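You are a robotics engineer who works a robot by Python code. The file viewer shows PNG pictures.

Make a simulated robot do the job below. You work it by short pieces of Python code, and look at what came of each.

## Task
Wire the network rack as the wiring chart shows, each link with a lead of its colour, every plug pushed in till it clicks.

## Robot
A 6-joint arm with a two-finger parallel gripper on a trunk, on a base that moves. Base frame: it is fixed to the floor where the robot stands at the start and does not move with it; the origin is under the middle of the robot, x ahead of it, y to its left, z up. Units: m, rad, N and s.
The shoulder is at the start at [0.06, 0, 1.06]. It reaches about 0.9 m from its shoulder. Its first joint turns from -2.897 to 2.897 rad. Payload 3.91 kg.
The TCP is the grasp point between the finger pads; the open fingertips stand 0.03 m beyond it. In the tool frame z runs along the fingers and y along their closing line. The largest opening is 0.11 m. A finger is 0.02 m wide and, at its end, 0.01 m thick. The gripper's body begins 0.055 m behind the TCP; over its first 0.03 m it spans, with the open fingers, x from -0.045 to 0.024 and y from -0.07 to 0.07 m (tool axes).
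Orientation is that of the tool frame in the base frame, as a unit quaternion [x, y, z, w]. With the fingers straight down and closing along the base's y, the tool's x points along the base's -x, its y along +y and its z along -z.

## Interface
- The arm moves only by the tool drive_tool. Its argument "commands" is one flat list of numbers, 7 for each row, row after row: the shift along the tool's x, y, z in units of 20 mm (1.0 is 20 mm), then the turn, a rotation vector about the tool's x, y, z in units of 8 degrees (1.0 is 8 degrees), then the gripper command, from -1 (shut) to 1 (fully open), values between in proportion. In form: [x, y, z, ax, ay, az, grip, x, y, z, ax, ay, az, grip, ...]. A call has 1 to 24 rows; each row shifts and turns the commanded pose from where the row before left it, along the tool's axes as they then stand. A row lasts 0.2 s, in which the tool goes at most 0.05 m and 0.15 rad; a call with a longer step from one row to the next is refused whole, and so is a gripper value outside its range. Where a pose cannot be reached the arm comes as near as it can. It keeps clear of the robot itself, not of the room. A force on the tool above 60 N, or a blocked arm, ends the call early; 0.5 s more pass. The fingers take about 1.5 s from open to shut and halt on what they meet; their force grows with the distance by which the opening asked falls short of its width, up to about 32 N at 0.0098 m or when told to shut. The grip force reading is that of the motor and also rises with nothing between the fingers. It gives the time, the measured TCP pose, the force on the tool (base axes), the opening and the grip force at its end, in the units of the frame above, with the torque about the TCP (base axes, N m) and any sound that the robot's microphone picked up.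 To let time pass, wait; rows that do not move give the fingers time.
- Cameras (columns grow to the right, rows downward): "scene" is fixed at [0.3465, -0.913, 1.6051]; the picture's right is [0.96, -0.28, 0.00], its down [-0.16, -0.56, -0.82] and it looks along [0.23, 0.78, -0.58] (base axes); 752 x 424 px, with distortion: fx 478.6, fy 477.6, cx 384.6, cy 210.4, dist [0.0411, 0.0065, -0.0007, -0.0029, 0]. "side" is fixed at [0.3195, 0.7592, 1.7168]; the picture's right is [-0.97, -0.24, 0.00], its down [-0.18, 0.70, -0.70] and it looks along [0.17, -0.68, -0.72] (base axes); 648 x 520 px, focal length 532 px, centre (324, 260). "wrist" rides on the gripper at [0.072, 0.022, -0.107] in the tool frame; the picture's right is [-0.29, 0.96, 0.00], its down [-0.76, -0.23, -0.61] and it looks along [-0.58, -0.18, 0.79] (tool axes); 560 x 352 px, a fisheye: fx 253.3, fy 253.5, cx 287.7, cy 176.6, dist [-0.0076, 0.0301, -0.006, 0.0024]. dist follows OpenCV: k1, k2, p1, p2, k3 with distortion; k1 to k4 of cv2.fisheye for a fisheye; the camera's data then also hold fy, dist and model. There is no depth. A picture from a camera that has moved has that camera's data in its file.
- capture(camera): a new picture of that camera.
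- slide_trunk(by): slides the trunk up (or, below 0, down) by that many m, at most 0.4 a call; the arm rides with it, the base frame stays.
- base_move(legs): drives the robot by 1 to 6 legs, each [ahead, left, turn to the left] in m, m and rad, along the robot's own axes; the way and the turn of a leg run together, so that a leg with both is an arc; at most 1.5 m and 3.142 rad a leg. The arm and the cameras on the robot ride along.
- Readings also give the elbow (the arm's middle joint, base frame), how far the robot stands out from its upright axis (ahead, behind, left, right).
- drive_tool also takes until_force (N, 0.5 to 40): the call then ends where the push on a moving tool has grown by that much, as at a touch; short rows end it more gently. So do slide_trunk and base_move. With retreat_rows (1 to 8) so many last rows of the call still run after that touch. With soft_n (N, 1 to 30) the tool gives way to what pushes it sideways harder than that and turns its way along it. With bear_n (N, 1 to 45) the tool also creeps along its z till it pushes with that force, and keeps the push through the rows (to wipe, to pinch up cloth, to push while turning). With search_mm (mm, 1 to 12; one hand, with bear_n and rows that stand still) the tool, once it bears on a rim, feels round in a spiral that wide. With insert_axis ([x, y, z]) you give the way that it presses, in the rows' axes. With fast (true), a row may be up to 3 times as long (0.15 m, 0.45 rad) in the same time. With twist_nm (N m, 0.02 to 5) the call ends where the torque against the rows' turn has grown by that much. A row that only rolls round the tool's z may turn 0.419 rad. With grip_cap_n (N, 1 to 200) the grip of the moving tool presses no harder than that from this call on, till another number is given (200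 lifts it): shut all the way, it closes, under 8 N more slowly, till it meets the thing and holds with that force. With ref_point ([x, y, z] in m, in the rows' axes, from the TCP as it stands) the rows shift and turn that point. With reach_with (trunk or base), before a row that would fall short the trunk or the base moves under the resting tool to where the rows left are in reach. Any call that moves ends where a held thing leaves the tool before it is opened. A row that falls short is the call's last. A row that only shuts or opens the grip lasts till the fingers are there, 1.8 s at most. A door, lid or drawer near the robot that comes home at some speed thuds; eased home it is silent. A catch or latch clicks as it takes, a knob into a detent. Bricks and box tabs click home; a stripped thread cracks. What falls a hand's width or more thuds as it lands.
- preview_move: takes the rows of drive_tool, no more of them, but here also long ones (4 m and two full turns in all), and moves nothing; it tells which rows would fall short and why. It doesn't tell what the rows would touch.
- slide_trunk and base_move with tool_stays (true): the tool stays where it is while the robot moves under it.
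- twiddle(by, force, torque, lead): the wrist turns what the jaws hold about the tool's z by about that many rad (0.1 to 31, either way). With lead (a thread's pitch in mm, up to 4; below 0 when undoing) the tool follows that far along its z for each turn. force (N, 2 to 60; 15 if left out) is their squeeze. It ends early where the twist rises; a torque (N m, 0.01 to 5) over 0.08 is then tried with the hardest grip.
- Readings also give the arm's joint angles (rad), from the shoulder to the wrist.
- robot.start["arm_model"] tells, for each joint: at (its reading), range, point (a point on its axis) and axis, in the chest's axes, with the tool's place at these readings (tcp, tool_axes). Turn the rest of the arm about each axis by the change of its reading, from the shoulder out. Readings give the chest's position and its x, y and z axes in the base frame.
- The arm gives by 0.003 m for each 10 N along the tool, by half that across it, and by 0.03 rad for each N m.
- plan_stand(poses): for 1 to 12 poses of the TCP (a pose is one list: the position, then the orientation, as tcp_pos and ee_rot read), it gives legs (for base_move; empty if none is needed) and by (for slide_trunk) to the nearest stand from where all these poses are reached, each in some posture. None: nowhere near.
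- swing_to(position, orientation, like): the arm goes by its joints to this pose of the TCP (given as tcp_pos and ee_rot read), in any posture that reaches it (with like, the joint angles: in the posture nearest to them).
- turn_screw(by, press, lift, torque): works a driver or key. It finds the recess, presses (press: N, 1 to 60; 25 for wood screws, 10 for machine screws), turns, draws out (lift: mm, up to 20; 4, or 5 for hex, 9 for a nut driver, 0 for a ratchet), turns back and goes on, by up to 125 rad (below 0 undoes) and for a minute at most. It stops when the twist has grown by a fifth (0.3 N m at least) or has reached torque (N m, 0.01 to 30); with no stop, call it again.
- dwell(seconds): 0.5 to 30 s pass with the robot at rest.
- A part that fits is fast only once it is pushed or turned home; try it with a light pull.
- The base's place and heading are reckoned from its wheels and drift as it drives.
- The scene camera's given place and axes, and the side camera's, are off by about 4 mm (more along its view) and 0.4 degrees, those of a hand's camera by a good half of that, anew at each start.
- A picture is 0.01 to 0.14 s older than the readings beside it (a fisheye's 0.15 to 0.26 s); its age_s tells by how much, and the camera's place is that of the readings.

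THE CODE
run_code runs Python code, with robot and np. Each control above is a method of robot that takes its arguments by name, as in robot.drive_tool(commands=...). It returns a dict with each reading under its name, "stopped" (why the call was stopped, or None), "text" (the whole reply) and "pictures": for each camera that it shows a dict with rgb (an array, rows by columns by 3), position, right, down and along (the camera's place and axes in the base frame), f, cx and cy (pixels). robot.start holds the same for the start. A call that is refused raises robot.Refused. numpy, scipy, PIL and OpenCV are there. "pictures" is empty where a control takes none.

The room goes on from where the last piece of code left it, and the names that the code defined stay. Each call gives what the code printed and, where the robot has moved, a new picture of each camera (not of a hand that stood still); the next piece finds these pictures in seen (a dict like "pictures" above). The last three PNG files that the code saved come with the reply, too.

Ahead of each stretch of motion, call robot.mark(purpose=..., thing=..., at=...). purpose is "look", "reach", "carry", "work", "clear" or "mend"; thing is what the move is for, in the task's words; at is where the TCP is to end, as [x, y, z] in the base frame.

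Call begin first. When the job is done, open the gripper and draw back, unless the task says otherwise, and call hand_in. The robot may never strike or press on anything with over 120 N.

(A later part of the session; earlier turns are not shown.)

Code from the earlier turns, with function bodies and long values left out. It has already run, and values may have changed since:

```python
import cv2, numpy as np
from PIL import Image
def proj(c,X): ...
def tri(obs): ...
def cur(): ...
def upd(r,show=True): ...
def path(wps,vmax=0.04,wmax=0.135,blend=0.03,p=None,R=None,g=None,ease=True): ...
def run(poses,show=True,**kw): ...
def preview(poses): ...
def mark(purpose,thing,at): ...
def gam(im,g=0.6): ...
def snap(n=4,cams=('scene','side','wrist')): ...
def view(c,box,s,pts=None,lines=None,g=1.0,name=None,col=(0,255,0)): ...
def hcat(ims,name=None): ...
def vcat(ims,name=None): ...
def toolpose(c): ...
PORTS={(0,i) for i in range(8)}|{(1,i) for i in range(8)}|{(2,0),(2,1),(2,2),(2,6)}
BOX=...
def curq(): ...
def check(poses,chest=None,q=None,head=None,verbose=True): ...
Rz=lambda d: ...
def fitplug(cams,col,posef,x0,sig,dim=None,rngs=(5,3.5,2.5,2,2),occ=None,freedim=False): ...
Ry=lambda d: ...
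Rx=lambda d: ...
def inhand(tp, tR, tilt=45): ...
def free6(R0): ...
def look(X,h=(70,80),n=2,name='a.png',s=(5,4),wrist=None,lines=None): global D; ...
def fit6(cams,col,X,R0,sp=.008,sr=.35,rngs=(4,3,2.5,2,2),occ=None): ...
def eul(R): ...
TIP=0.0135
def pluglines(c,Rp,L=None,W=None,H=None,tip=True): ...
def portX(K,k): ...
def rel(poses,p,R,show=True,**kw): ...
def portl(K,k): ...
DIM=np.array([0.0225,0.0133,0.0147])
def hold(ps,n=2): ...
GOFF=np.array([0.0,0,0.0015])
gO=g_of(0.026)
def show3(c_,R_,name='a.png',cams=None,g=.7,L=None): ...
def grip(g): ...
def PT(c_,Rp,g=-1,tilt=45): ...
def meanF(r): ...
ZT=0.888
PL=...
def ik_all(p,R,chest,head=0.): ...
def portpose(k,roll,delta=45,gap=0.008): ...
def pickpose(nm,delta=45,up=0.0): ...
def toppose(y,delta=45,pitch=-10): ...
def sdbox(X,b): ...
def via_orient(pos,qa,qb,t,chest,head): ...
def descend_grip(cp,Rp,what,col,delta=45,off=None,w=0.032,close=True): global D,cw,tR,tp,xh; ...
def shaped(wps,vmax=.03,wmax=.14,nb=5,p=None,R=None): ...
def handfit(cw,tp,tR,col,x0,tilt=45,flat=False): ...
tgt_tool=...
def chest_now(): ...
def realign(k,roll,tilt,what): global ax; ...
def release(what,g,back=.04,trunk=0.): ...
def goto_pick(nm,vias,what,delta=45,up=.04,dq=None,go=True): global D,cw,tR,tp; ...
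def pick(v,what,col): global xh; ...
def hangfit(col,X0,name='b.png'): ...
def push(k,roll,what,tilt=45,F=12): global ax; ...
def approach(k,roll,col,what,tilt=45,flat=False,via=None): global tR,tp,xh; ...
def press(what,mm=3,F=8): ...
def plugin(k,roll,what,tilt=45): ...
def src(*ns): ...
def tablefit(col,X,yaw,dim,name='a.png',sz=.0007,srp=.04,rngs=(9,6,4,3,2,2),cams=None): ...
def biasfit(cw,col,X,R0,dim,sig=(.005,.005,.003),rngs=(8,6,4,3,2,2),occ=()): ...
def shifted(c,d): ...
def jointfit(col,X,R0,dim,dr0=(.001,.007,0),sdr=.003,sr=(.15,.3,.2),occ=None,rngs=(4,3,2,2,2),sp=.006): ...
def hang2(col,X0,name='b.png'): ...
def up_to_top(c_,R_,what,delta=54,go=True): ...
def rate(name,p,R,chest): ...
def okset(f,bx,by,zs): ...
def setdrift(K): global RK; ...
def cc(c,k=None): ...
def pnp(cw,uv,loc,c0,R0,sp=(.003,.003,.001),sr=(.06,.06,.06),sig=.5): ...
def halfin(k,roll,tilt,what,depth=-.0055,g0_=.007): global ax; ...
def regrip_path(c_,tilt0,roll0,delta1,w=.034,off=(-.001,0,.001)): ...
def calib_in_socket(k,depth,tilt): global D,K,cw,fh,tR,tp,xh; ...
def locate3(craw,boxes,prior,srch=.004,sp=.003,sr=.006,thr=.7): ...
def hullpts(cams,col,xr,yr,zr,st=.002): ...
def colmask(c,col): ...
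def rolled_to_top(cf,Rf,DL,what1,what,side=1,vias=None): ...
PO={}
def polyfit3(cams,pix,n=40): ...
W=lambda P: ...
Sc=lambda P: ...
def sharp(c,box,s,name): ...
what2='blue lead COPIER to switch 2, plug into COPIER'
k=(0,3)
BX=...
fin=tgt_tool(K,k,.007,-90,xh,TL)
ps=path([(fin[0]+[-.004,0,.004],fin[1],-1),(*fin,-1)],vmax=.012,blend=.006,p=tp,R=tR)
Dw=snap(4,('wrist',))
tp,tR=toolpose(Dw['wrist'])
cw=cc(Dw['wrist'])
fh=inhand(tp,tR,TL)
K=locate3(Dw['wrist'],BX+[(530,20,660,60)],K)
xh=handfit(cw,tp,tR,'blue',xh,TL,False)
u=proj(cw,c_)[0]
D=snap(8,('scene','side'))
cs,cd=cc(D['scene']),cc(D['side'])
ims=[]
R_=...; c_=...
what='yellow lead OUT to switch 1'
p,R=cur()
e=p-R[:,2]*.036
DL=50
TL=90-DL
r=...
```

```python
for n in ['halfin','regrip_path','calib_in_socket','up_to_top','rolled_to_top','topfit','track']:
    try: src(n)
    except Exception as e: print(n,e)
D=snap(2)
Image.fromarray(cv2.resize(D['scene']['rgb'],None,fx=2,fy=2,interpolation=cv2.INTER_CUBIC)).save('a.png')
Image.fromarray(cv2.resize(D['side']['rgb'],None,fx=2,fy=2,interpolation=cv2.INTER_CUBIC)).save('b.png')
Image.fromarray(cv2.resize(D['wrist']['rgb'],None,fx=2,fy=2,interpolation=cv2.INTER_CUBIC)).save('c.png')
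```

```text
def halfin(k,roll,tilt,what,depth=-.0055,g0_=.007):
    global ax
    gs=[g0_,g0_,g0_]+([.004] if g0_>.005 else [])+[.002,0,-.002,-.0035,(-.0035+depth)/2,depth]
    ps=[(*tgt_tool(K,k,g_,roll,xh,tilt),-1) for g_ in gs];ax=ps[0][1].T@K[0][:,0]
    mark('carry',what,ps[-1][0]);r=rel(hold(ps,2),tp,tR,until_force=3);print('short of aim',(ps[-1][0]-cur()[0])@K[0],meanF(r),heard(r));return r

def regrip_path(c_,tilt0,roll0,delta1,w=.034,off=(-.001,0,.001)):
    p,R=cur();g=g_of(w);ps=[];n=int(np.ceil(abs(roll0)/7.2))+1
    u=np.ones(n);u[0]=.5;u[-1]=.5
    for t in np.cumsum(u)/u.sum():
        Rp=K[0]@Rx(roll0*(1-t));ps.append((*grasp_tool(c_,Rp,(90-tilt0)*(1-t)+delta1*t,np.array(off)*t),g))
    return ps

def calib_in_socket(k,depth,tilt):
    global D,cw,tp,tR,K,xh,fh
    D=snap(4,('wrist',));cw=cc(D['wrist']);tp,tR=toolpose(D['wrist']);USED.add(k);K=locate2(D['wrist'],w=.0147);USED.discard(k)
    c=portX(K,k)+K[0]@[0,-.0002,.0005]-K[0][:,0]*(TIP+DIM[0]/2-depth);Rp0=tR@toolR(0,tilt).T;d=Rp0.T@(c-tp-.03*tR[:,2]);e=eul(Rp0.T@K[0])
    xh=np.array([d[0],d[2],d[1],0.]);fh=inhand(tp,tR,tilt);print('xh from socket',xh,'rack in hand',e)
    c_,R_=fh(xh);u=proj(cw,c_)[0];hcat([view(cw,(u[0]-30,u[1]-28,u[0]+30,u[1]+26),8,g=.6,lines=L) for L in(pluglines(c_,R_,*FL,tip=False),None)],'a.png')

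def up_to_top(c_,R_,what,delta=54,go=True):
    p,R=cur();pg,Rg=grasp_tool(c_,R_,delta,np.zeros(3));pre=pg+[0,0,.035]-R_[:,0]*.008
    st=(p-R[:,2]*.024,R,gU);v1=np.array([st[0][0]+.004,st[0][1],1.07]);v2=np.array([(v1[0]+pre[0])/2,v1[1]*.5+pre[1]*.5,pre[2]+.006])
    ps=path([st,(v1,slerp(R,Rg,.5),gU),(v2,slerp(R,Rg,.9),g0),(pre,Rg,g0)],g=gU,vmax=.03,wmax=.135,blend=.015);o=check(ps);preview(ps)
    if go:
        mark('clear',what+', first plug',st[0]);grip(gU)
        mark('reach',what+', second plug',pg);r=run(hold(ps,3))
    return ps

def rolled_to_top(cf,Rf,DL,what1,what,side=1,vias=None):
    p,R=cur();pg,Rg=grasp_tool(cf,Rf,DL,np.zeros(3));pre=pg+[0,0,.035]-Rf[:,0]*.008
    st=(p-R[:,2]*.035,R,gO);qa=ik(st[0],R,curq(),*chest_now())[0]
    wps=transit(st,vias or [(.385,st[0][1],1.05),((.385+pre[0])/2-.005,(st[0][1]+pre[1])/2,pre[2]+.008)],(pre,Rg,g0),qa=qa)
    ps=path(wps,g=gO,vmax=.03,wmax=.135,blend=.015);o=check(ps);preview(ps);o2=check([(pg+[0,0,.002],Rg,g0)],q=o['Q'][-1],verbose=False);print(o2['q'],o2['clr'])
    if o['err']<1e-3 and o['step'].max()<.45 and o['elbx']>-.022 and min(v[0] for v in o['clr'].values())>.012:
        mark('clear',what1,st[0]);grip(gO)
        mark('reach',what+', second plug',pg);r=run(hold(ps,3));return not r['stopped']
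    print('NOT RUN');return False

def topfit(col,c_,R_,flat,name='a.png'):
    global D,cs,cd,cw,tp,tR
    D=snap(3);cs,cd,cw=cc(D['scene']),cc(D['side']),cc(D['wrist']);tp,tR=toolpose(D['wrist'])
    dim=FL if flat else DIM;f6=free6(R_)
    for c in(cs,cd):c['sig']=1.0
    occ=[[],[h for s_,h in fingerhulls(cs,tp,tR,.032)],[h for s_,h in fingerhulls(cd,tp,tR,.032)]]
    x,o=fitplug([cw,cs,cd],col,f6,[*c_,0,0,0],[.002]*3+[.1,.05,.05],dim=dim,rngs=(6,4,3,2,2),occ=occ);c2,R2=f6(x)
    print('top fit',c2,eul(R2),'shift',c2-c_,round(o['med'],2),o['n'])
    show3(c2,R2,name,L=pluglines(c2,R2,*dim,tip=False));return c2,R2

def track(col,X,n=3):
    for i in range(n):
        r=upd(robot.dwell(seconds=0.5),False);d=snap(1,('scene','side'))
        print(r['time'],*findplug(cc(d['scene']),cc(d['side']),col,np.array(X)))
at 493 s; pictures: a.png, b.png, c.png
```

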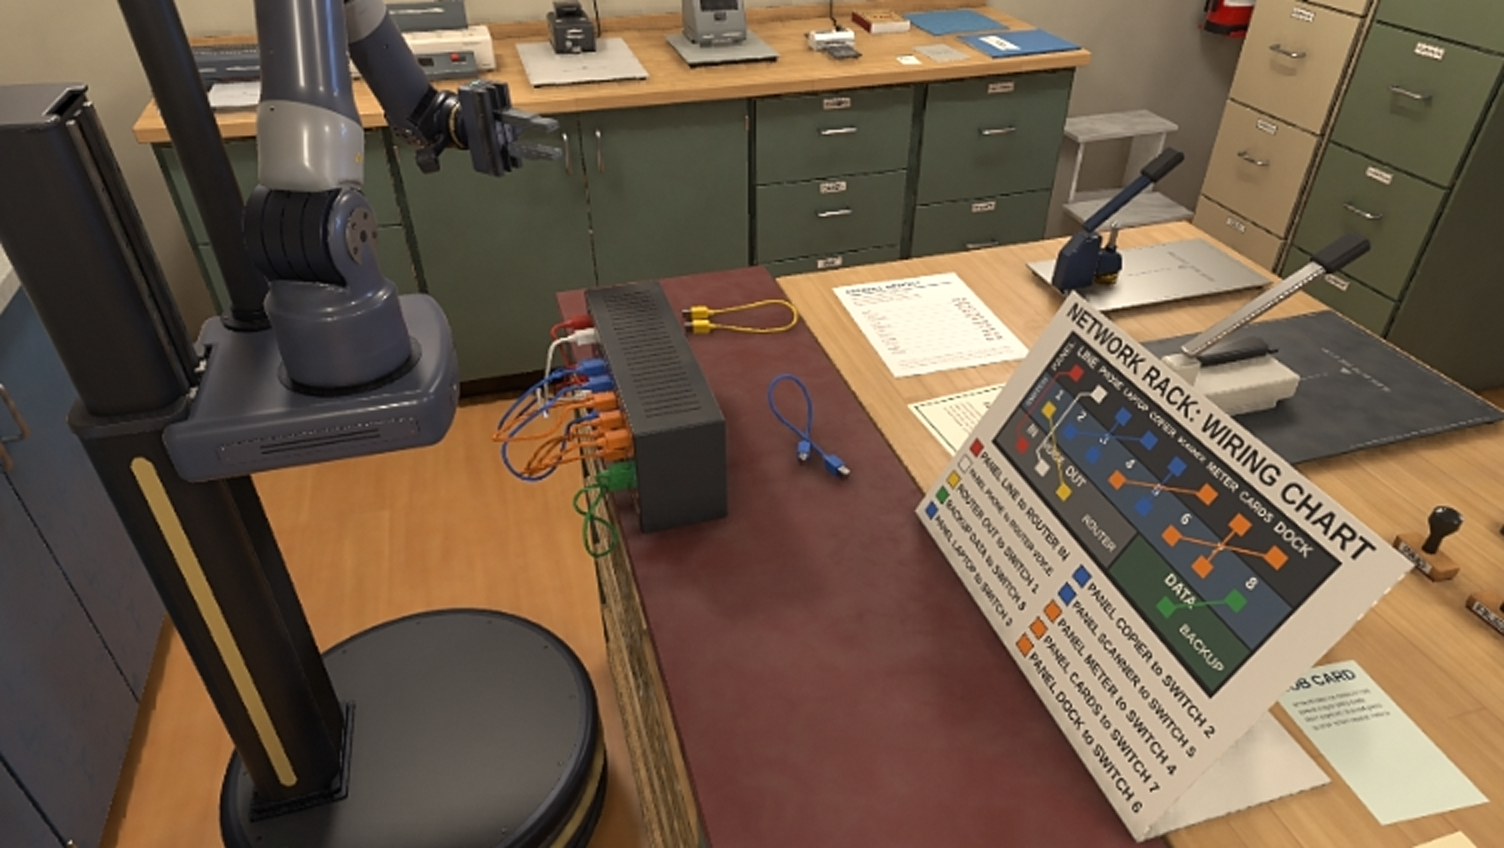

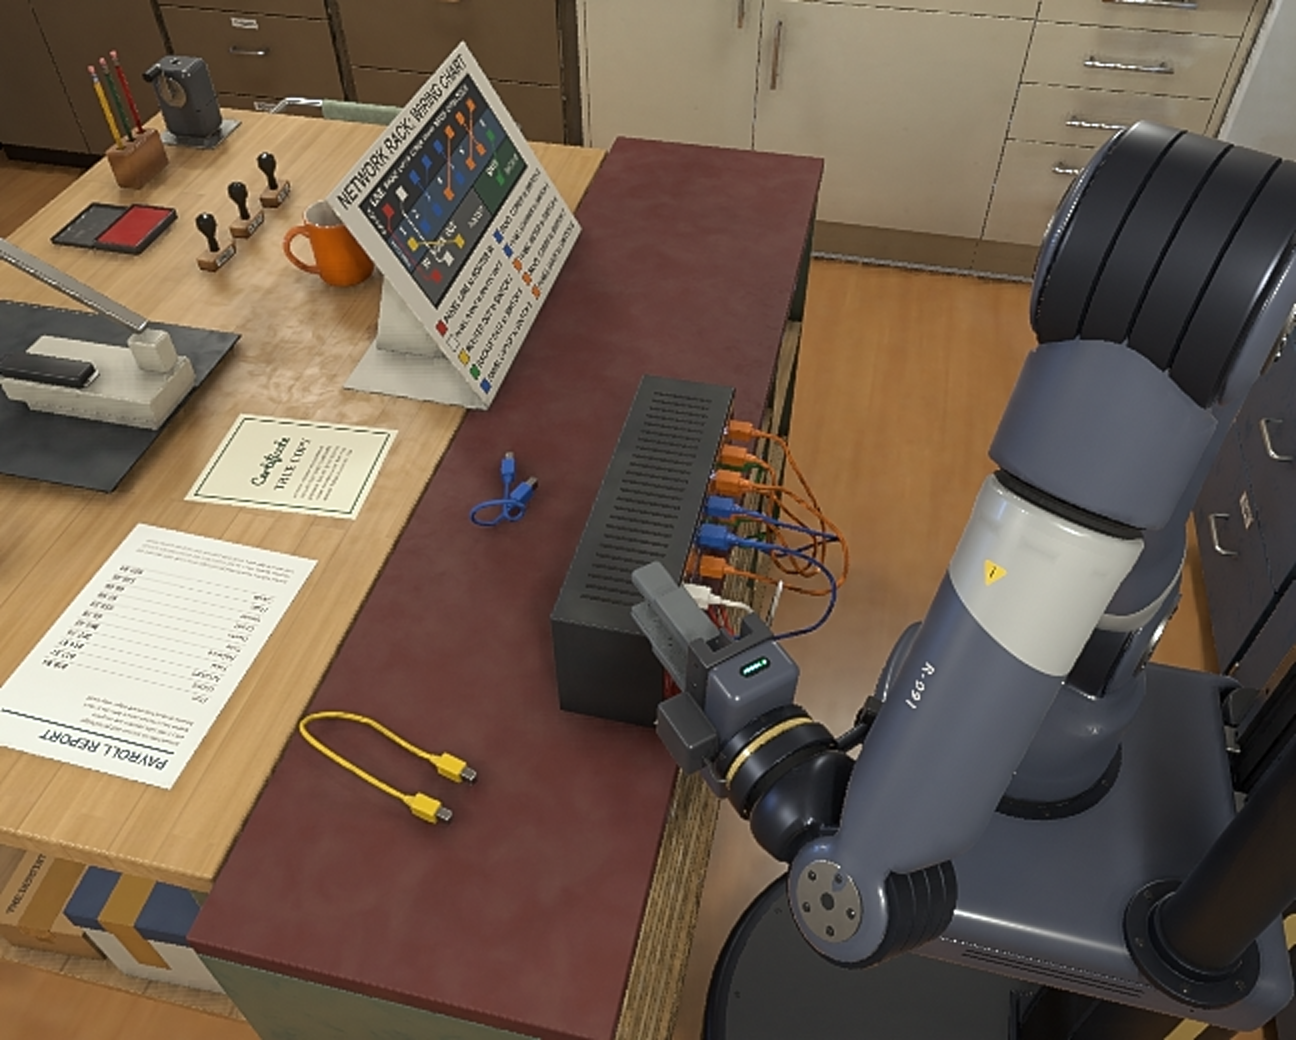

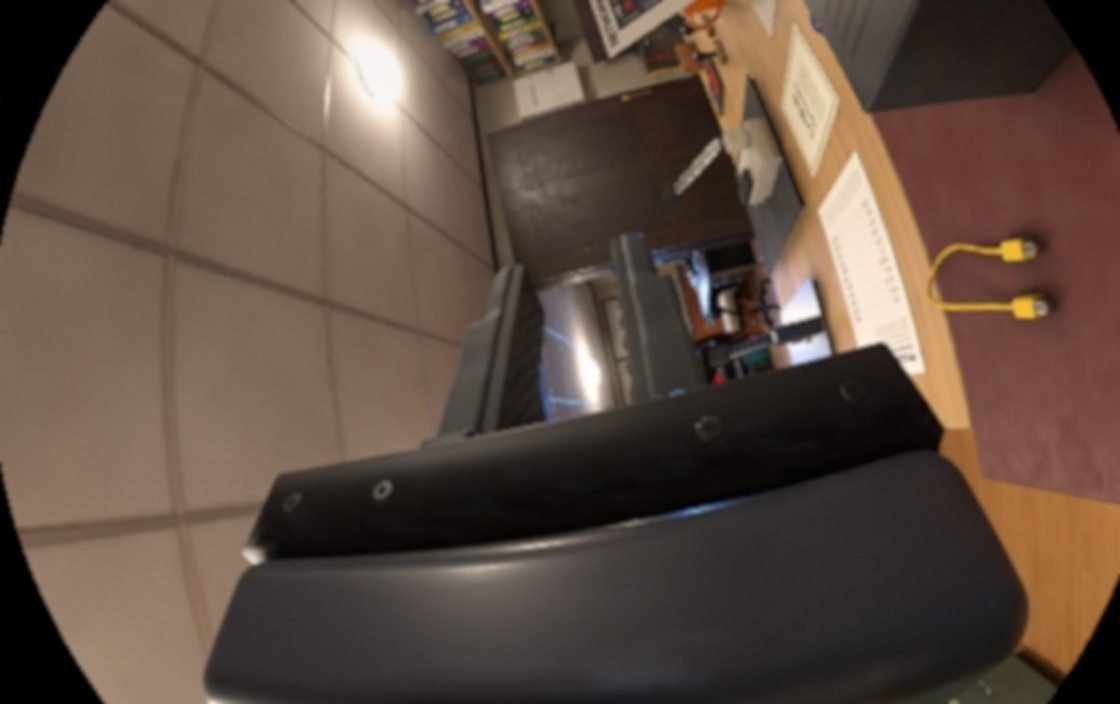

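```python
ok=goto_pick('y2',[(.50,.36,1.15),(.61,.335,1.06)],what,delta=DL)
print(ok,cur()[0],curq())
Dd=snap(3,('scene','side'));cs,cd=cc(Dd['scene']),cc(Dd['side'])
c0=np.r_[PL['y2'][0],ZT];R0=Rz(PL['y2'][1])
show3(c0,R0,'a.png')
Image.fromarray(cv2.resize(gam(D['wrist']['rgb'],.8),None,fx=2,fy=2,interpolation=cv2.INTER_CUBIC)).save('b.png')
```

```text
{'n': 28, 'err': np.float64(0.0), 'elbx': np.float64(0.124), 'step': array([0.06, 0.07, 0.09, 0.06, 0.01, 0.15]), 'marg': array([1.75, 0.83, 0.62, 1.61, 0.22, 0.21]), 'q': array([-0.09,  1.23,  0.81,  0.25,  1.76, -2.79]), 'minq5': np.float64(1.65), 'clr': {}}
at grasp [-0.1   1.28  0.83  0.25  1.68 -2.81] {('table', 'fing'): (0.001, 0)} 0.0
t 498.7 p [0.6175 0.3295 1.0204] F [0.7, 0.2, 1.1] w 0.0318 gf 0.2 q [-0.204, 1.038, 0.0, 0.923, 0.065, 1.752, -2.323] | stop: None ["joints allow a turn about the tool's z of: [5.236, -0.524]"]
t 500.0 p [0.6329 0.3172 0.9535] F [-0.2, 0.0, -0.1] w 0.0318 gf 0.1 q [-0.098, 1.222, 0.0, 0.819, 0.25, 1.756, -2.794] | stop: None ["joints allow a turn about the tool's z of: [5.76, -0.175]"]
True [0.6313 0.3163 0.9532] [-0.098  1.22   0.822  0.25   1.752 -2.793]
at 500 s; pictures: scene, wrist, side, a.png, b.png
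```

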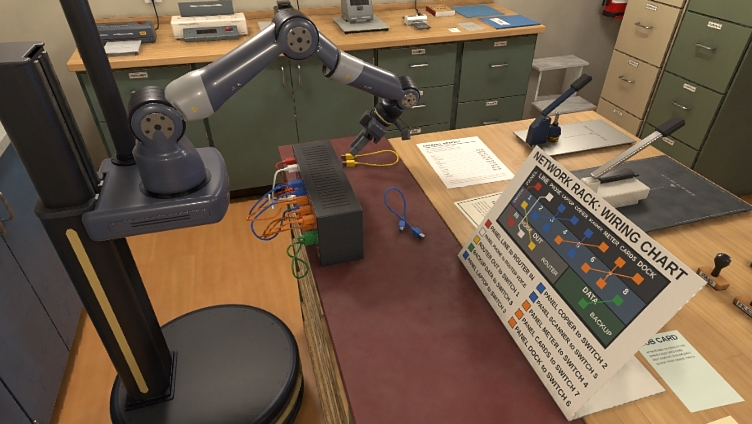

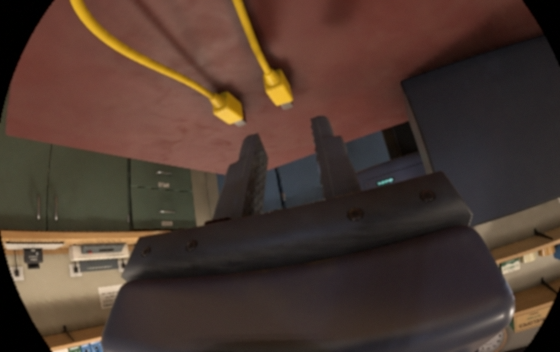

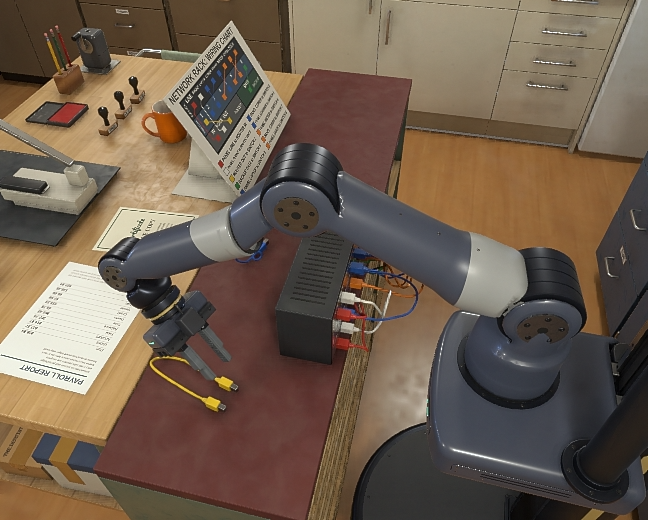

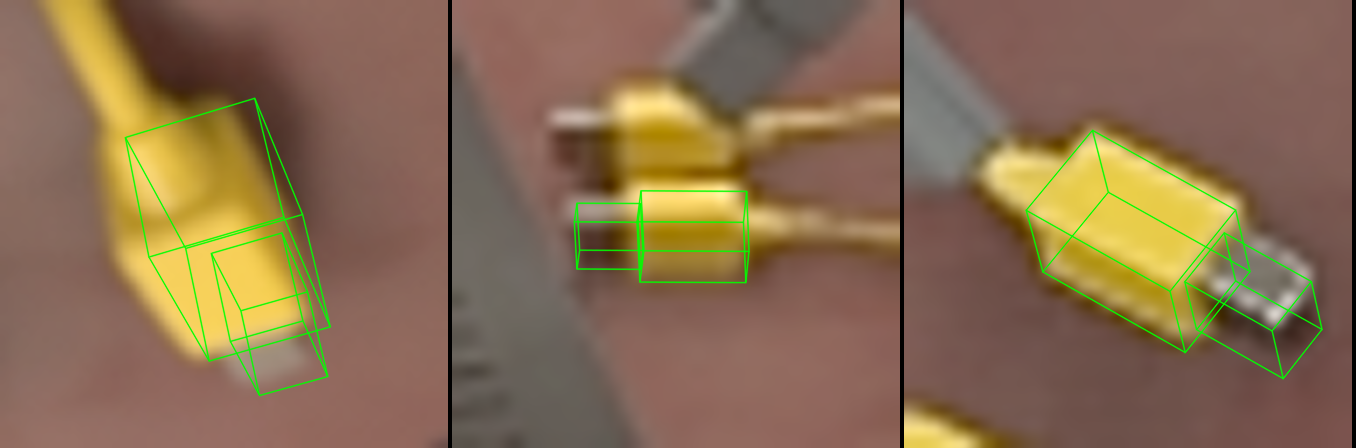

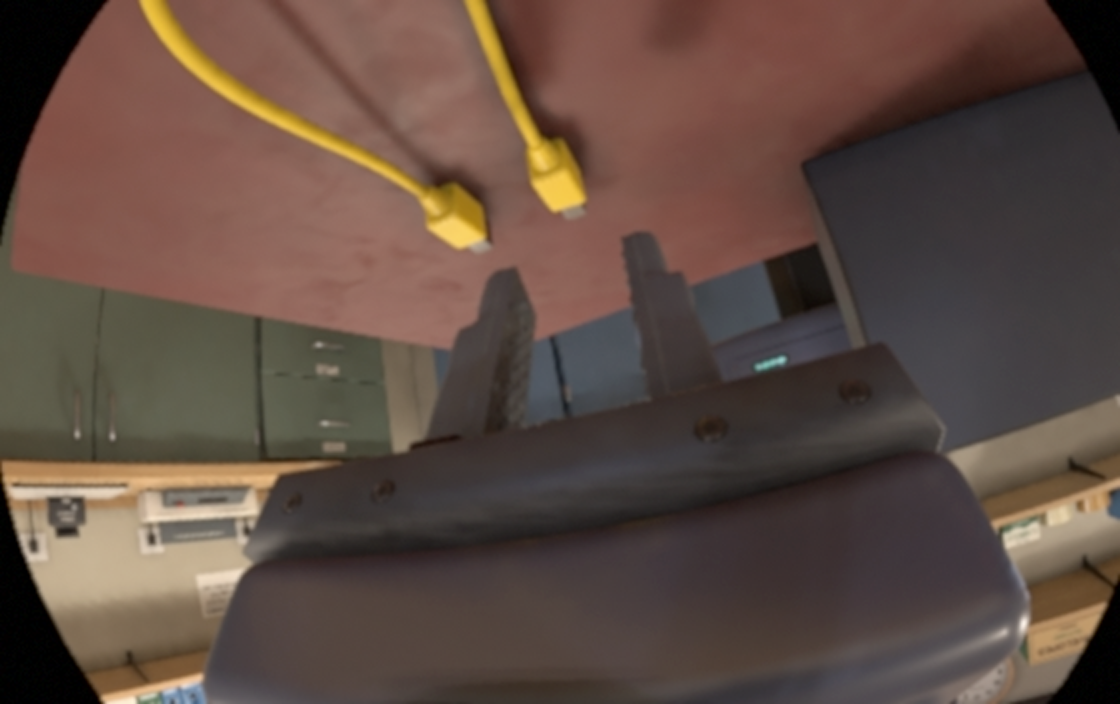

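```python
print(ZT,GOFF,DIM,TIP)
c_,R_,dr=jointfit('yellow',c0,R0,DIM,dr0=(0,.002,0),sdr=.004,sr=(.02,.03,.15),rngs=(6,4,3,2,2))
# wrist ray at table height
cp=cw['position']+(c_-cw['position'])*(ZT-cw['position'][2])/(c_[2]-cw['position'][2]);print(cp)
u=proj(cw,c_)[0]
ims=[view(cw,(u[0]-32,u[1]-32,u[0]+32,u[1]+32),7,g=.7,lines=pluglines(c_,R_))]
for c in(cs,cd):
    u=proj(c,c_-dr)[0];ims.append(view(c,(u[0]-16,u[1]-16,u[0]+16,u[1]+16),14,g=.7,lines=pluglines(c_-dr,R_)))
hcat(ims,'a.png')
```

```text
0.888 [0.     0.     0.0015] [0.0225 0.0133 0.0147] 0.0135
joint [0.6008 0.3251 0.8824] [165.7  -0.6   1.4] drift [-0.0061  0.0054 -0.0076] 0.16 [56, 12, 22]
[0.6084 0.3217 0.888 ]
at 500 s; pictures: a.png
```

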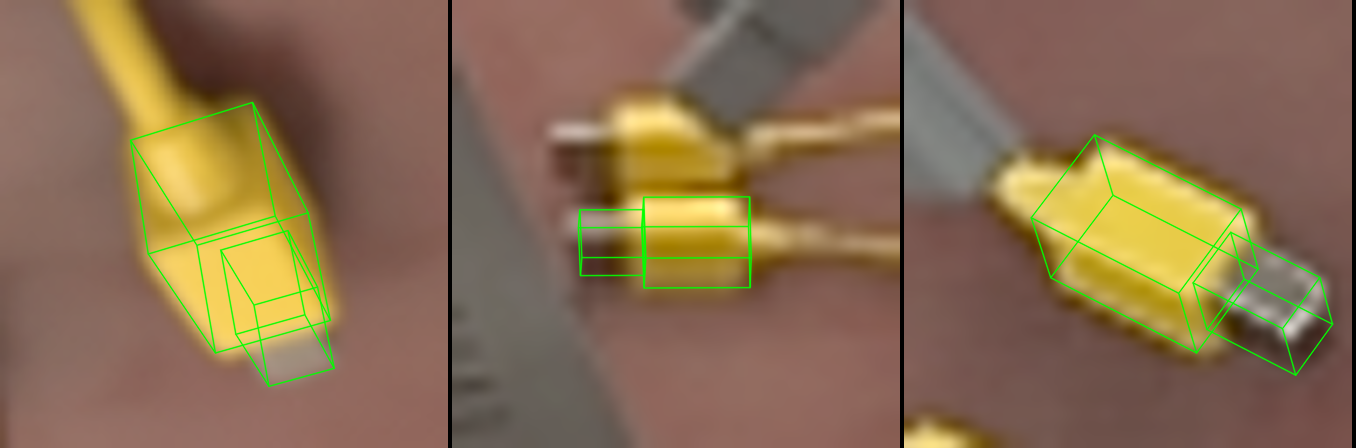

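```python
res={}
for nm in('y1','y2'):
    c1=np.r_[PL[nm][0],ZT]+[.002,.002,0];R1=Rz(PL[nm][1])
    pf=lambda x:(np.array([x[0],x[1],ZT]),Rz(x[2]))
    x,o=fitplug([cw],'yellow',pf,[c1[0],c1[1],PL[nm][1]],[.005,.005,5],rngs=(5,4,3,2,2))
    c2,R2,o2=fit6([cs,cd],'yellow',c1-[.002,.002,0],R1,rngs=(3,2,2))
    print(nm,'wrist',x,o['med'],o['n'],'fixed',c2,eul(R2),o2['med'],o2['n']);res[nm]=pf(x)
u=proj(cw,(res['y1'][0]+res['y2'][0])/2)[0]
view(cw,(u[0]-70,u[1]-45,u[0]+70,u[1]+45),6,g=.7,lines=sum([pluglines(*p_,tip=False) for p_ in res.values()],[]),name='a.png')
print(BOX)
b=BOX['rack'] if 'rack' in BOX else None
L=[np.linspace([.44,.232,.881],[.539,.232,.881],10),np.linspace([.539,.232,.881],[.539,.232,1.019],10),np.linspace([.539,.232,.881],[.539,.1,.881],10)]
view(cw,(370,20,560,230),4,g=.5,lines=L,name='b.png')
```

```text
y1 wrist [  0.615    0.363  168.0882] 0.05930258403073132 [55] fixed [0.6128 0.3624 0.8914] [164.9  -6.    1.6] 0.20604260767760607 [9, 24]
y2 wrist [  0.6085   0.3215 165.3141] 0.062440542559974666 [60] fixed [0.6061 0.32   0.89  ] [162.9  -3.7   2. ] 0.0767533139976869 [12, 23]
{'rack': ((0.44, -0.105, 0.883), (0.539, 0.228, 1.017)), 'table': ((0.413, -0.9, 0), (1.6, 0.505, 0.882)), 'chart': 'chart'}
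at 500 s; pictures: a.png, b.png
```

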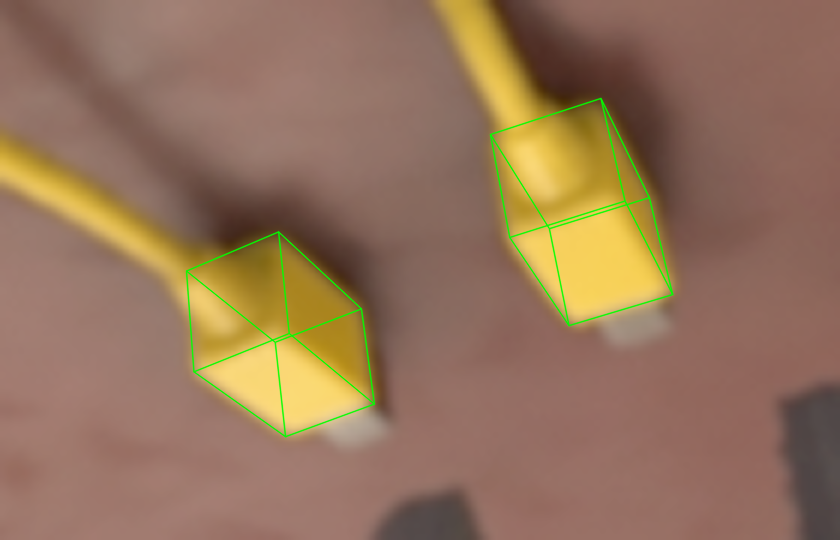

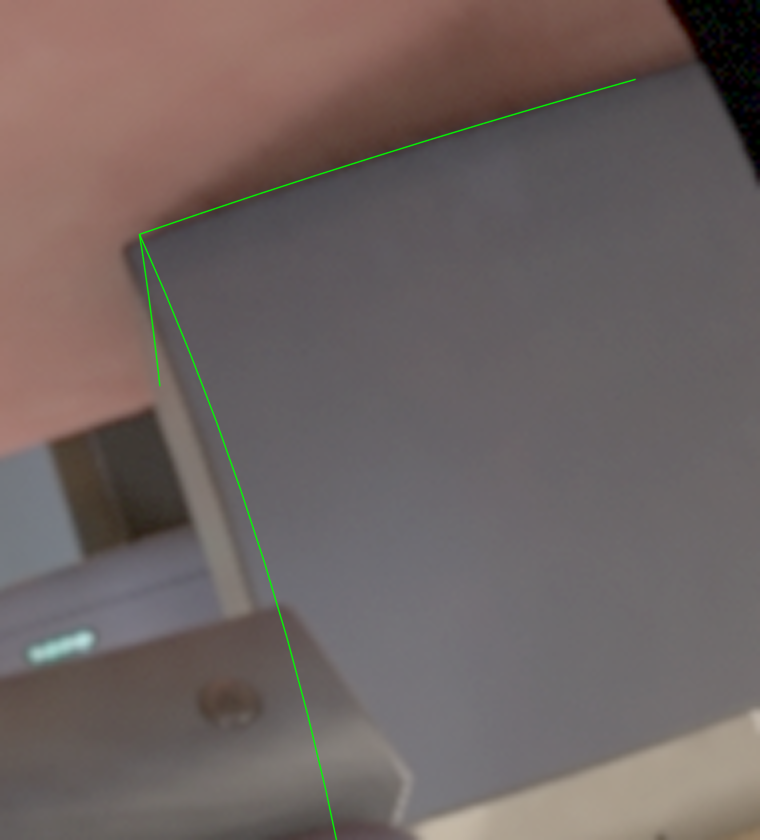

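```python
cp=np.array([.6078,.3219,ZT]);Rp=Rz(165.0)
r=descend_grip(cp,Rp,what,'yellow',delta=DL)
D=snap(4,('wrist',));cw=cc(D['wrist']);tp,tR=toolpose(D['wrist'])
xh=handfit(cw,tp,tR,'yellow',xh,TL);fh=inhand(tp,tR,TL);c_,R_=fh(xh);u=proj(cw,c_)[0]
view(cw,(u[0]-45,u[1]-45,u[0]+45,u[1]+40),6,g=.7,lines=pluglines(c_,R_,tip=False),name='a.png');print(c_)
```

```text
{('table', 'fing'): (0.001, 3)} 0.0
t 501.5 p [0.627  0.3164 0.9104] F [0.0, 0.6, -0.1] w 0.0318 gf 0.0 q [-0.101, 1.29, 0.0, 0.822, 0.239, 1.691, -2.819] | stop: None ["joints allow a turn about the tool's z of: [5.76, -0.175]"]
t 502.3 p [0.6266 0.3165 0.9132] F [0.0, 1.0, 0.3] w 0.0127 gf 32.2 q [-0.101, 1.288, 0.0, 0.822, 0.239, 1.691, -2.819] | stop: None ['mean force: [0.15, 0.29, 0.45]', "joints allow a turn about the tool's z of: [5.76, -0.175]"]
xh [-0.     -0.001  -0.0001  0.    ] edge bias px 0.07 15
[0.6075 0.3191 0.8879]
at 502 s; pictures: scene, wrist, side, a.png
```

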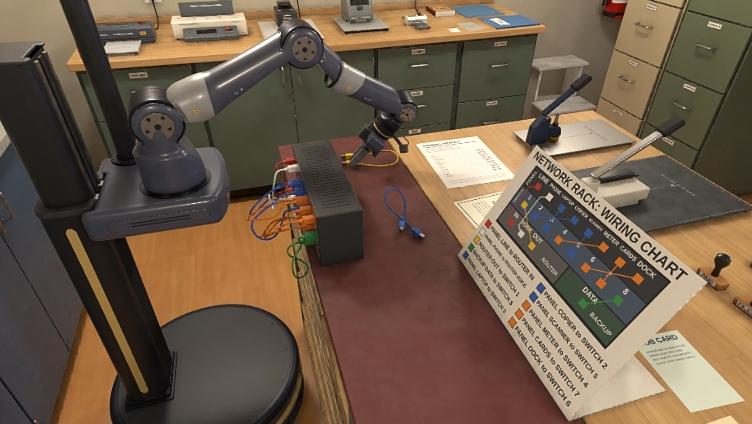

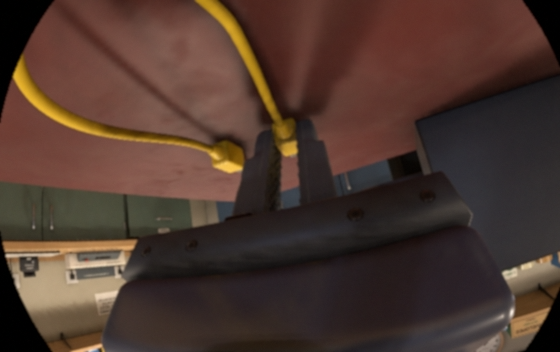

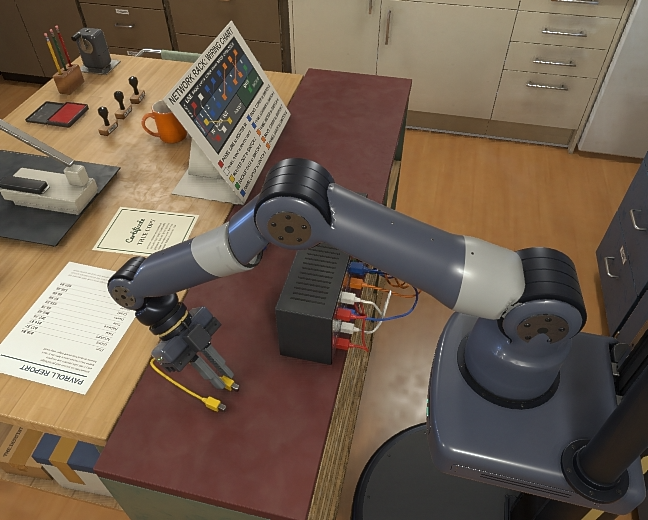

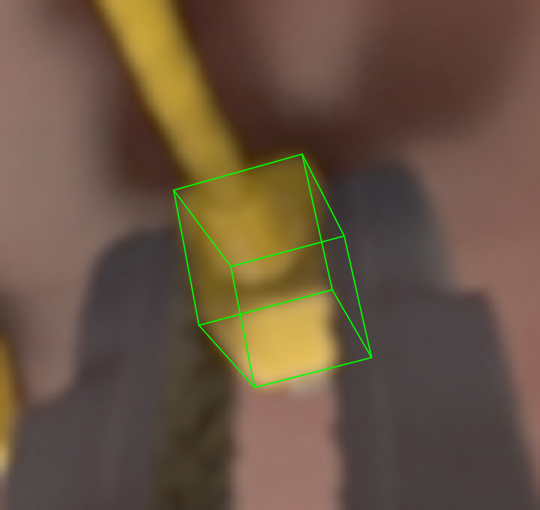

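```python
Rp=Rz(165.)
a1=PT([.611,.324,.925],Rp,-1,TL);a2=PT([.622,.345,1.04],Rp,-1,TL);a3=PT([.622,.36,1.13],Rp,-1,TL)
e=PT([.617,.385,1.338],Rx(-90),-1,TL)
ps0=path([a1,a2,a3],vmax=.03);o=check(ps0);qa=o['Q'][-1]
ch,hd=chest_now();qb=ik_all(e[0],e[1],ch,hd)[0];print(qa.round(2),qb.round(2))
# keep the held plug on a straight rise while the wrist joints run from qa to qb
def held_transit(ca,cb,qa,qb,tilt,n=14,zf=lambda t:t):
    out=[]
    for t in np.linspace(0,1,n+1)[1:]:
        c=np.array(ca)*(1-t)+np.array(cb)*t;c[2]=ca[2]+(cb[2]-ca[2])*zf(t);p=c.copy()
        for i in range(4):
            R=via_orient(p,qa,qb,t,ch,hd);p=p+c-inhand(p,R,tilt)(xh)[0]
        out.append((p,R,-1))
    return out
w2=held_transit([.622,.36,1.13],[.617,.385,1.338],qa,qb,TL,zf=lambda t:1-(1-t)**2)
for w in w2: print(w[0].round(3),eul(inhand(w[0],w[1],TL)(xh)[1]),w[1][:,2].round(2))
ps=shaped([a1,a2,a3]+w2[:-1]+[e],vmax=.035,wmax=.14);o=check(ps);preview(ps)
```

```text
{'n': 10, 'err': np.float64(0.0221), 'elbx': np.float64(0.333), 'step': array([0.01, 0.05, 0.03, 0.01, 0.06, 0.02]), 'marg': array([2.7 , 0.8 , 0.66, 2.54, 0.  , 0.19]), 'q': array([-0.16,  0.94,  0.73,  0.32,  2.01, -2.64]), 'minq5': np.float64(1.62), 'clr': {('table', 'fing'): (0.017, 0)}}
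[-0.16  0.94  0.73  0.32  2.01 -2.64] [-0.82  0.55  1.32 -1.53  1.7   0.3 ]
[0.634 0.36  1.187] [157.3  15.1   6.7] [-0.42  0.08 -0.9 ]
[0.631 0.365 1.214] [151.6  25.3  14.1] [-0.32 -0.04 -0.95]
[0.627 0.37  1.239] [145.3  36.2  18.7] [-0.21 -0.15 -0.97]
[0.623 0.376 1.261] [137.3  47.5  20. ] [-0.11 -0.26 -0.96]
[0.62  0.38  1.281] [125.2  58.3  16. ] [-0.01 -0.36 -0.93]
[0.617 0.385 1.297] [104.   67.3   1.6] [ 0.09 -0.45 -0.89]
[0.614 0.39  1.311] [ 67.7  71.2 -28.9] [ 0.18 -0.54 -0.82]
[0.611 0.394 1.322] [ 32.3  66.9 -59.5] [ 0.26 -0.61 -0.74]
[0.609 0.398 1.331] [ 12.7  57.5 -75.2] [ 0.34 -0.68 -0.65]
[0.606 0.401 1.337] [  2.9  46.2 -82.3] [ 0.41 -0.74 -0.54]
[0.604 0.404 1.341] [ -1.9  34.3 -85.7] [ 0.47 -0.78 -0.41]
[0.602 0.406 1.342] [ -3.5  22.4 -87.5] [ 0.53 -0.8  -0.28]
[0.6   0.408 1.341] [ -2.8  10.8 -88.8] [ 0.59 -0.8  -0.14]
[0.598 0.409 1.338] [ -0.   0. -90.] [ 0.64 -0.77  0.  ]
{'n': 35, 'err': np.float64(0.0081), 'elbx': np.float64(0.172), 'step': array([0.03, 0.06, 0.06, 0.09, 0.07, 0.14]), 'marg': array([2.04, 0.78, 0.66, 1.33, 0.  , 0.19]), 'q': array([-0.82,  0.55,  1.32, -1.53,  1.7 ,  0.3 ]), 'minq5': np.float64(1.6), 'clr': {('table', 'fing'): (0.009, 0)}}
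35 would fall short: row 8 (row 8: joint 5 at its end (1 is at the shoulder); short by 0.012 m and 0.0 rad; another posture of the arm reaches the last pose; with reach_with the robot looks for a place from which the rows are in reach)
at 502 s; pictures: scene, wrist, side
```

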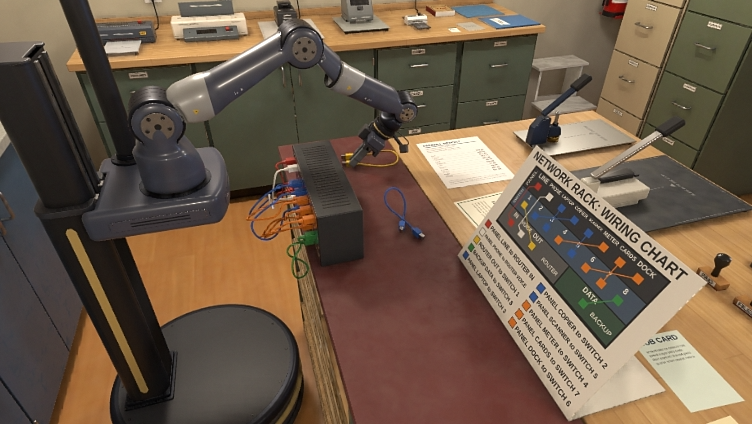

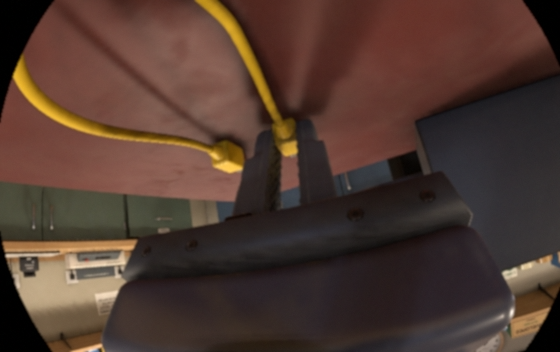

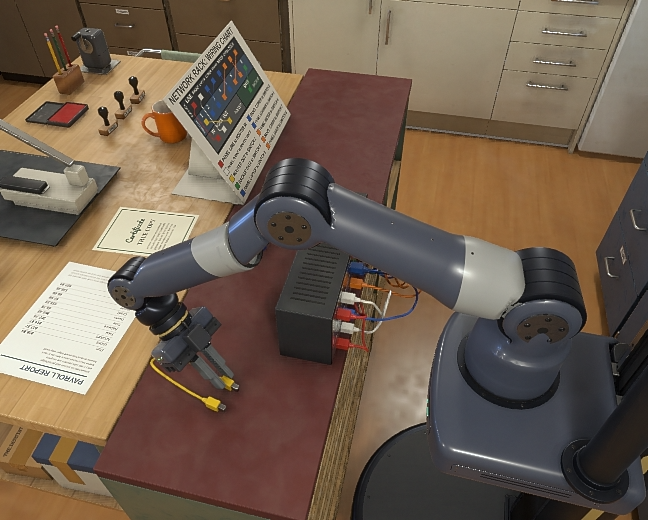

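```python
def HP(h,pt,ro): return Rz(h)@Ry(pt)@Rx(ro)
W=[([.611,.324,.925],HP(165,0,0)),([.622,.342,1.03],HP(163,3,-5)),([.622,.358,1.13],HP(152,6,-17)),([.62,.365,1.21],HP(130,6,-33)),([.62,.372,1.275],HP(100,4,-50)),([.62,.378,1.315],HP(68,2,-66)),([.618,.382,1.334],HP(34,0,-80)),([.617,.385,1.338],HP(0,0,-90))]
wps=[PT(c,R,-1,TL) for c,R in W]
for w in wps: print(w[0].round(3),w[1][:,2].round(2))
ps=shaped(wps,vmax=.035,wmax=.14);o=check(ps);print(o['Q'][::3].round(2));preview(ps)
```

```text
[0.63  0.319 0.949] [-0.62  0.17 -0.77]
[0.639 0.335 1.055] [-0.56  0.24 -0.8 ]
[0.634 0.344 1.155] [-0.39  0.46 -0.8 ]
[0.621 0.343 1.232] [-0.05  0.71 -0.71]
[0.605 0.351 1.292] [ 0.47  0.7  -0.54]
[0.593 0.369 1.325] [ 0.89  0.32 -0.33]
[0.589 0.391 1.338] [ 0.95 -0.27 -0.13]
[0.598 0.409 1.338] [ 0.64 -0.77 -0.  ]
{'n': 32, 'err': np.float64(0.0), 'elbx': np.float64(0.026), 'step': array([0.11, 0.09, 0.09, 1.28, 0.23, 1.32]), 'marg': array([2.04, 0.78, 0.79, 1.27, 0.2 , 0.19]), 'q': array([-0.82,  0.55,  1.32, -1.53,  1.7 ,  0.3 ]), 'minq5': np.float64(0.02), 'clr': {('table', 'fing'): (0.009, 0)}}
[[-0.1   1.29  0.82  0.24  1.69 -2.82]
 [-0.11  1.21  0.83  0.25  1.74 -2.81]
 [-0.1   1.04  0.86  0.34  1.8  -2.77]
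 [-0.05  0.82  0.97  0.52  1.75 -2.71]
 [ 0.02  0.57  1.19  0.75  1.52 -2.64]
 [ 0.04  0.32  1.46  0.94  1.17 -2.59]
 [-0.06  0.09  1.69  1.04  0.69 -2.51]
 [-0.33 -0.02  1.82 -0.04  0.12 -1.29]
 [-0.64  0.07  1.8  -1.59  0.7   0.35]
 [-0.8   0.29  1.61 -1.57  1.26  0.38]
 [-0.83  0.5   1.38 -1.53  1.62  0.32]]
32 would fall short: row 22, 23, 24 (row 22: the arm can't take that pose from this posture; short by 0.006 m and 0.122 rad; another posture of the arm reaches the last pose; with reach_with the robot looks for a place from which the rows are in reach)
at 502 s; pictures: scene, wrist, side
```

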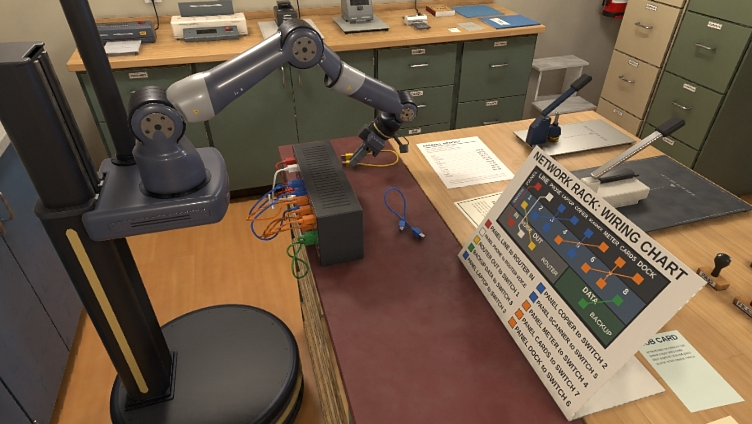

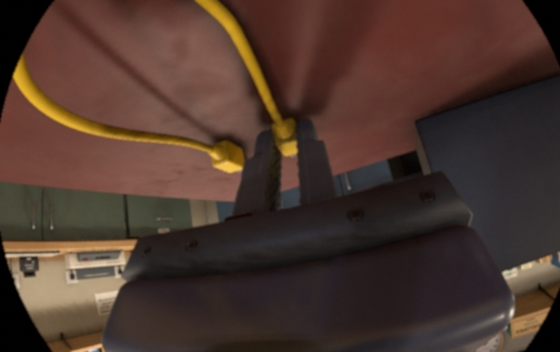

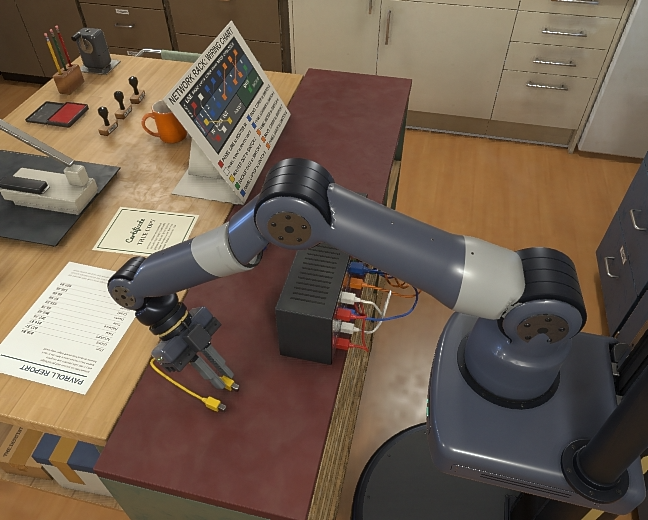

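```python
W=[([.611,.324,.925],HP(165,0,0)),([.622,.342,1.03],HP(162,4,-2)),([.622,.358,1.13],HP(146,8,-5)),([.62,.365,1.21],HP(118,10,-8)),([.62,.372,1.27],HP(86,12,-12)),([.62,.378,1.31],HP(54,14,-22)),([.619,.382,1.33],HP(26,12,-40)),([.618,.384,1.337],HP(8,6,-65)),([.617,.385,1.338],HP(0,0,-90))]
wps=[PT(c,R,-1,TL) for c,R in W]
ps=shaped(wps,vmax=.035,wmax=.145);o=check(ps);print(o['Q'][::3].round(2));preview(ps)
```

```text
{'n': 33, 'err': np.float64(0.0), 'elbx': np.float64(0.092), 'step': array([0.08, 0.07, 0.04, 0.19, 0.08, 0.22]), 'marg': array([2.04, 0.78, 0.79, 1.33, 0.19, 0.19]), 'q': array([-0.82,  0.55,  1.32, -1.53,  1.7 ,  0.3 ]), 'minq5': np.float64(0.99), 'clr': {('table', 'fing'): (0.009, 0)}}
[[-0.1   1.29  0.82  0.24  1.69 -2.82]
 [-0.11  1.21  0.83  0.25  1.73 -2.8 ]
 [-0.12  1.04  0.85  0.3   1.8  -2.7 ]
 [-0.1   0.84  0.9   0.41  1.79 -2.46]
 [-0.07  0.63  1.01  0.51  1.67 -2.13]
 [-0.08  0.44  1.13  0.51  1.46 -1.75]
 [-0.17  0.28  1.23  0.34  1.24 -1.29]
 [-0.36  0.18  1.28 -0.08  1.09 -0.7 ]
 [-0.59  0.21  1.29 -0.64  1.17 -0.11]
 [-0.76  0.34  1.28 -1.09  1.4   0.2 ]
 [-0.82  0.49  1.3  -1.41  1.62  0.29]
 [-0.82  0.55  1.32 -1.53  1.7   0.3 ]]
33 every row is in reach
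at 502 s; pictures: scene, wrist, side
```

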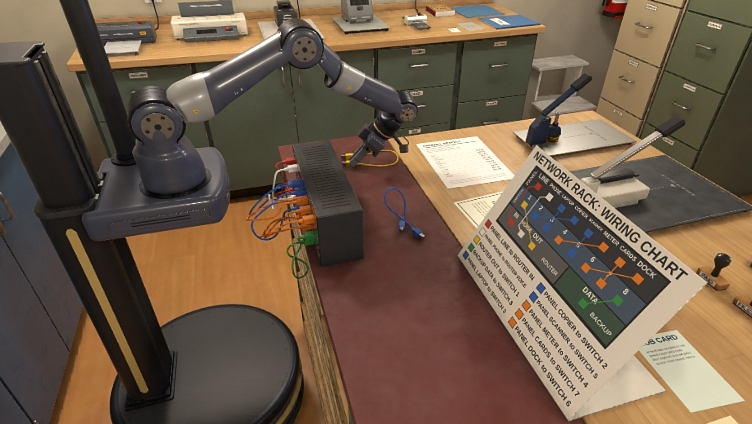

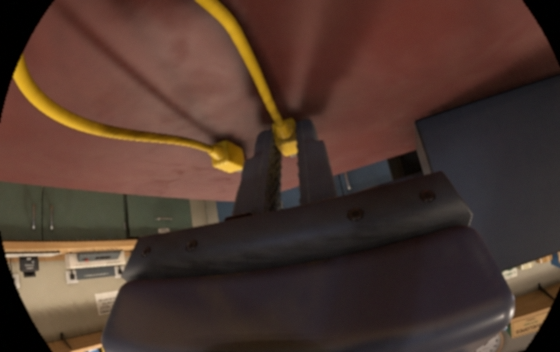

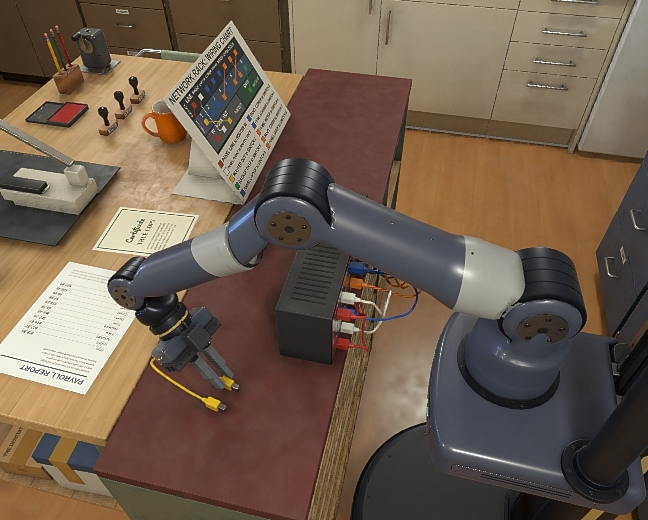

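```python
mark('carry',what,ps[-1][0]);r=run(hold(ps,2))
look(np.array([.59,.37,1.19]),h=(70,95),s=(4,3))
```

```text
t 507.7 p [0.5976 0.386  1.3478] F [-0.5, 0.2, -0.4] w 0.0126 gf 32.1 q [-0.586, 0.201, 0.0, 1.307, -0.644, 1.155, -0.113] | stop: None ["joints allow a turn about the tool's z of: [2.967, -2.793]"]
t 510.8 p [0.5959 0.4094 1.3354] F [-0.3, -0.2, 0.5] w 0.0126 gf 32.5 q [-0.822, 0.548, 0.0, 1.325, -1.531, 1.696, 0.305] | stop: None ['mean force: [-0.06, 0.15, -0.5]', "joints allow a turn about the tool's z of: [2.618, -3.316]"]
boxes (266, -38, 406, 151) (103, 177, 278, 414) second starts at 564
at 511 s; pictures: scene, wrist, side, a.png
```

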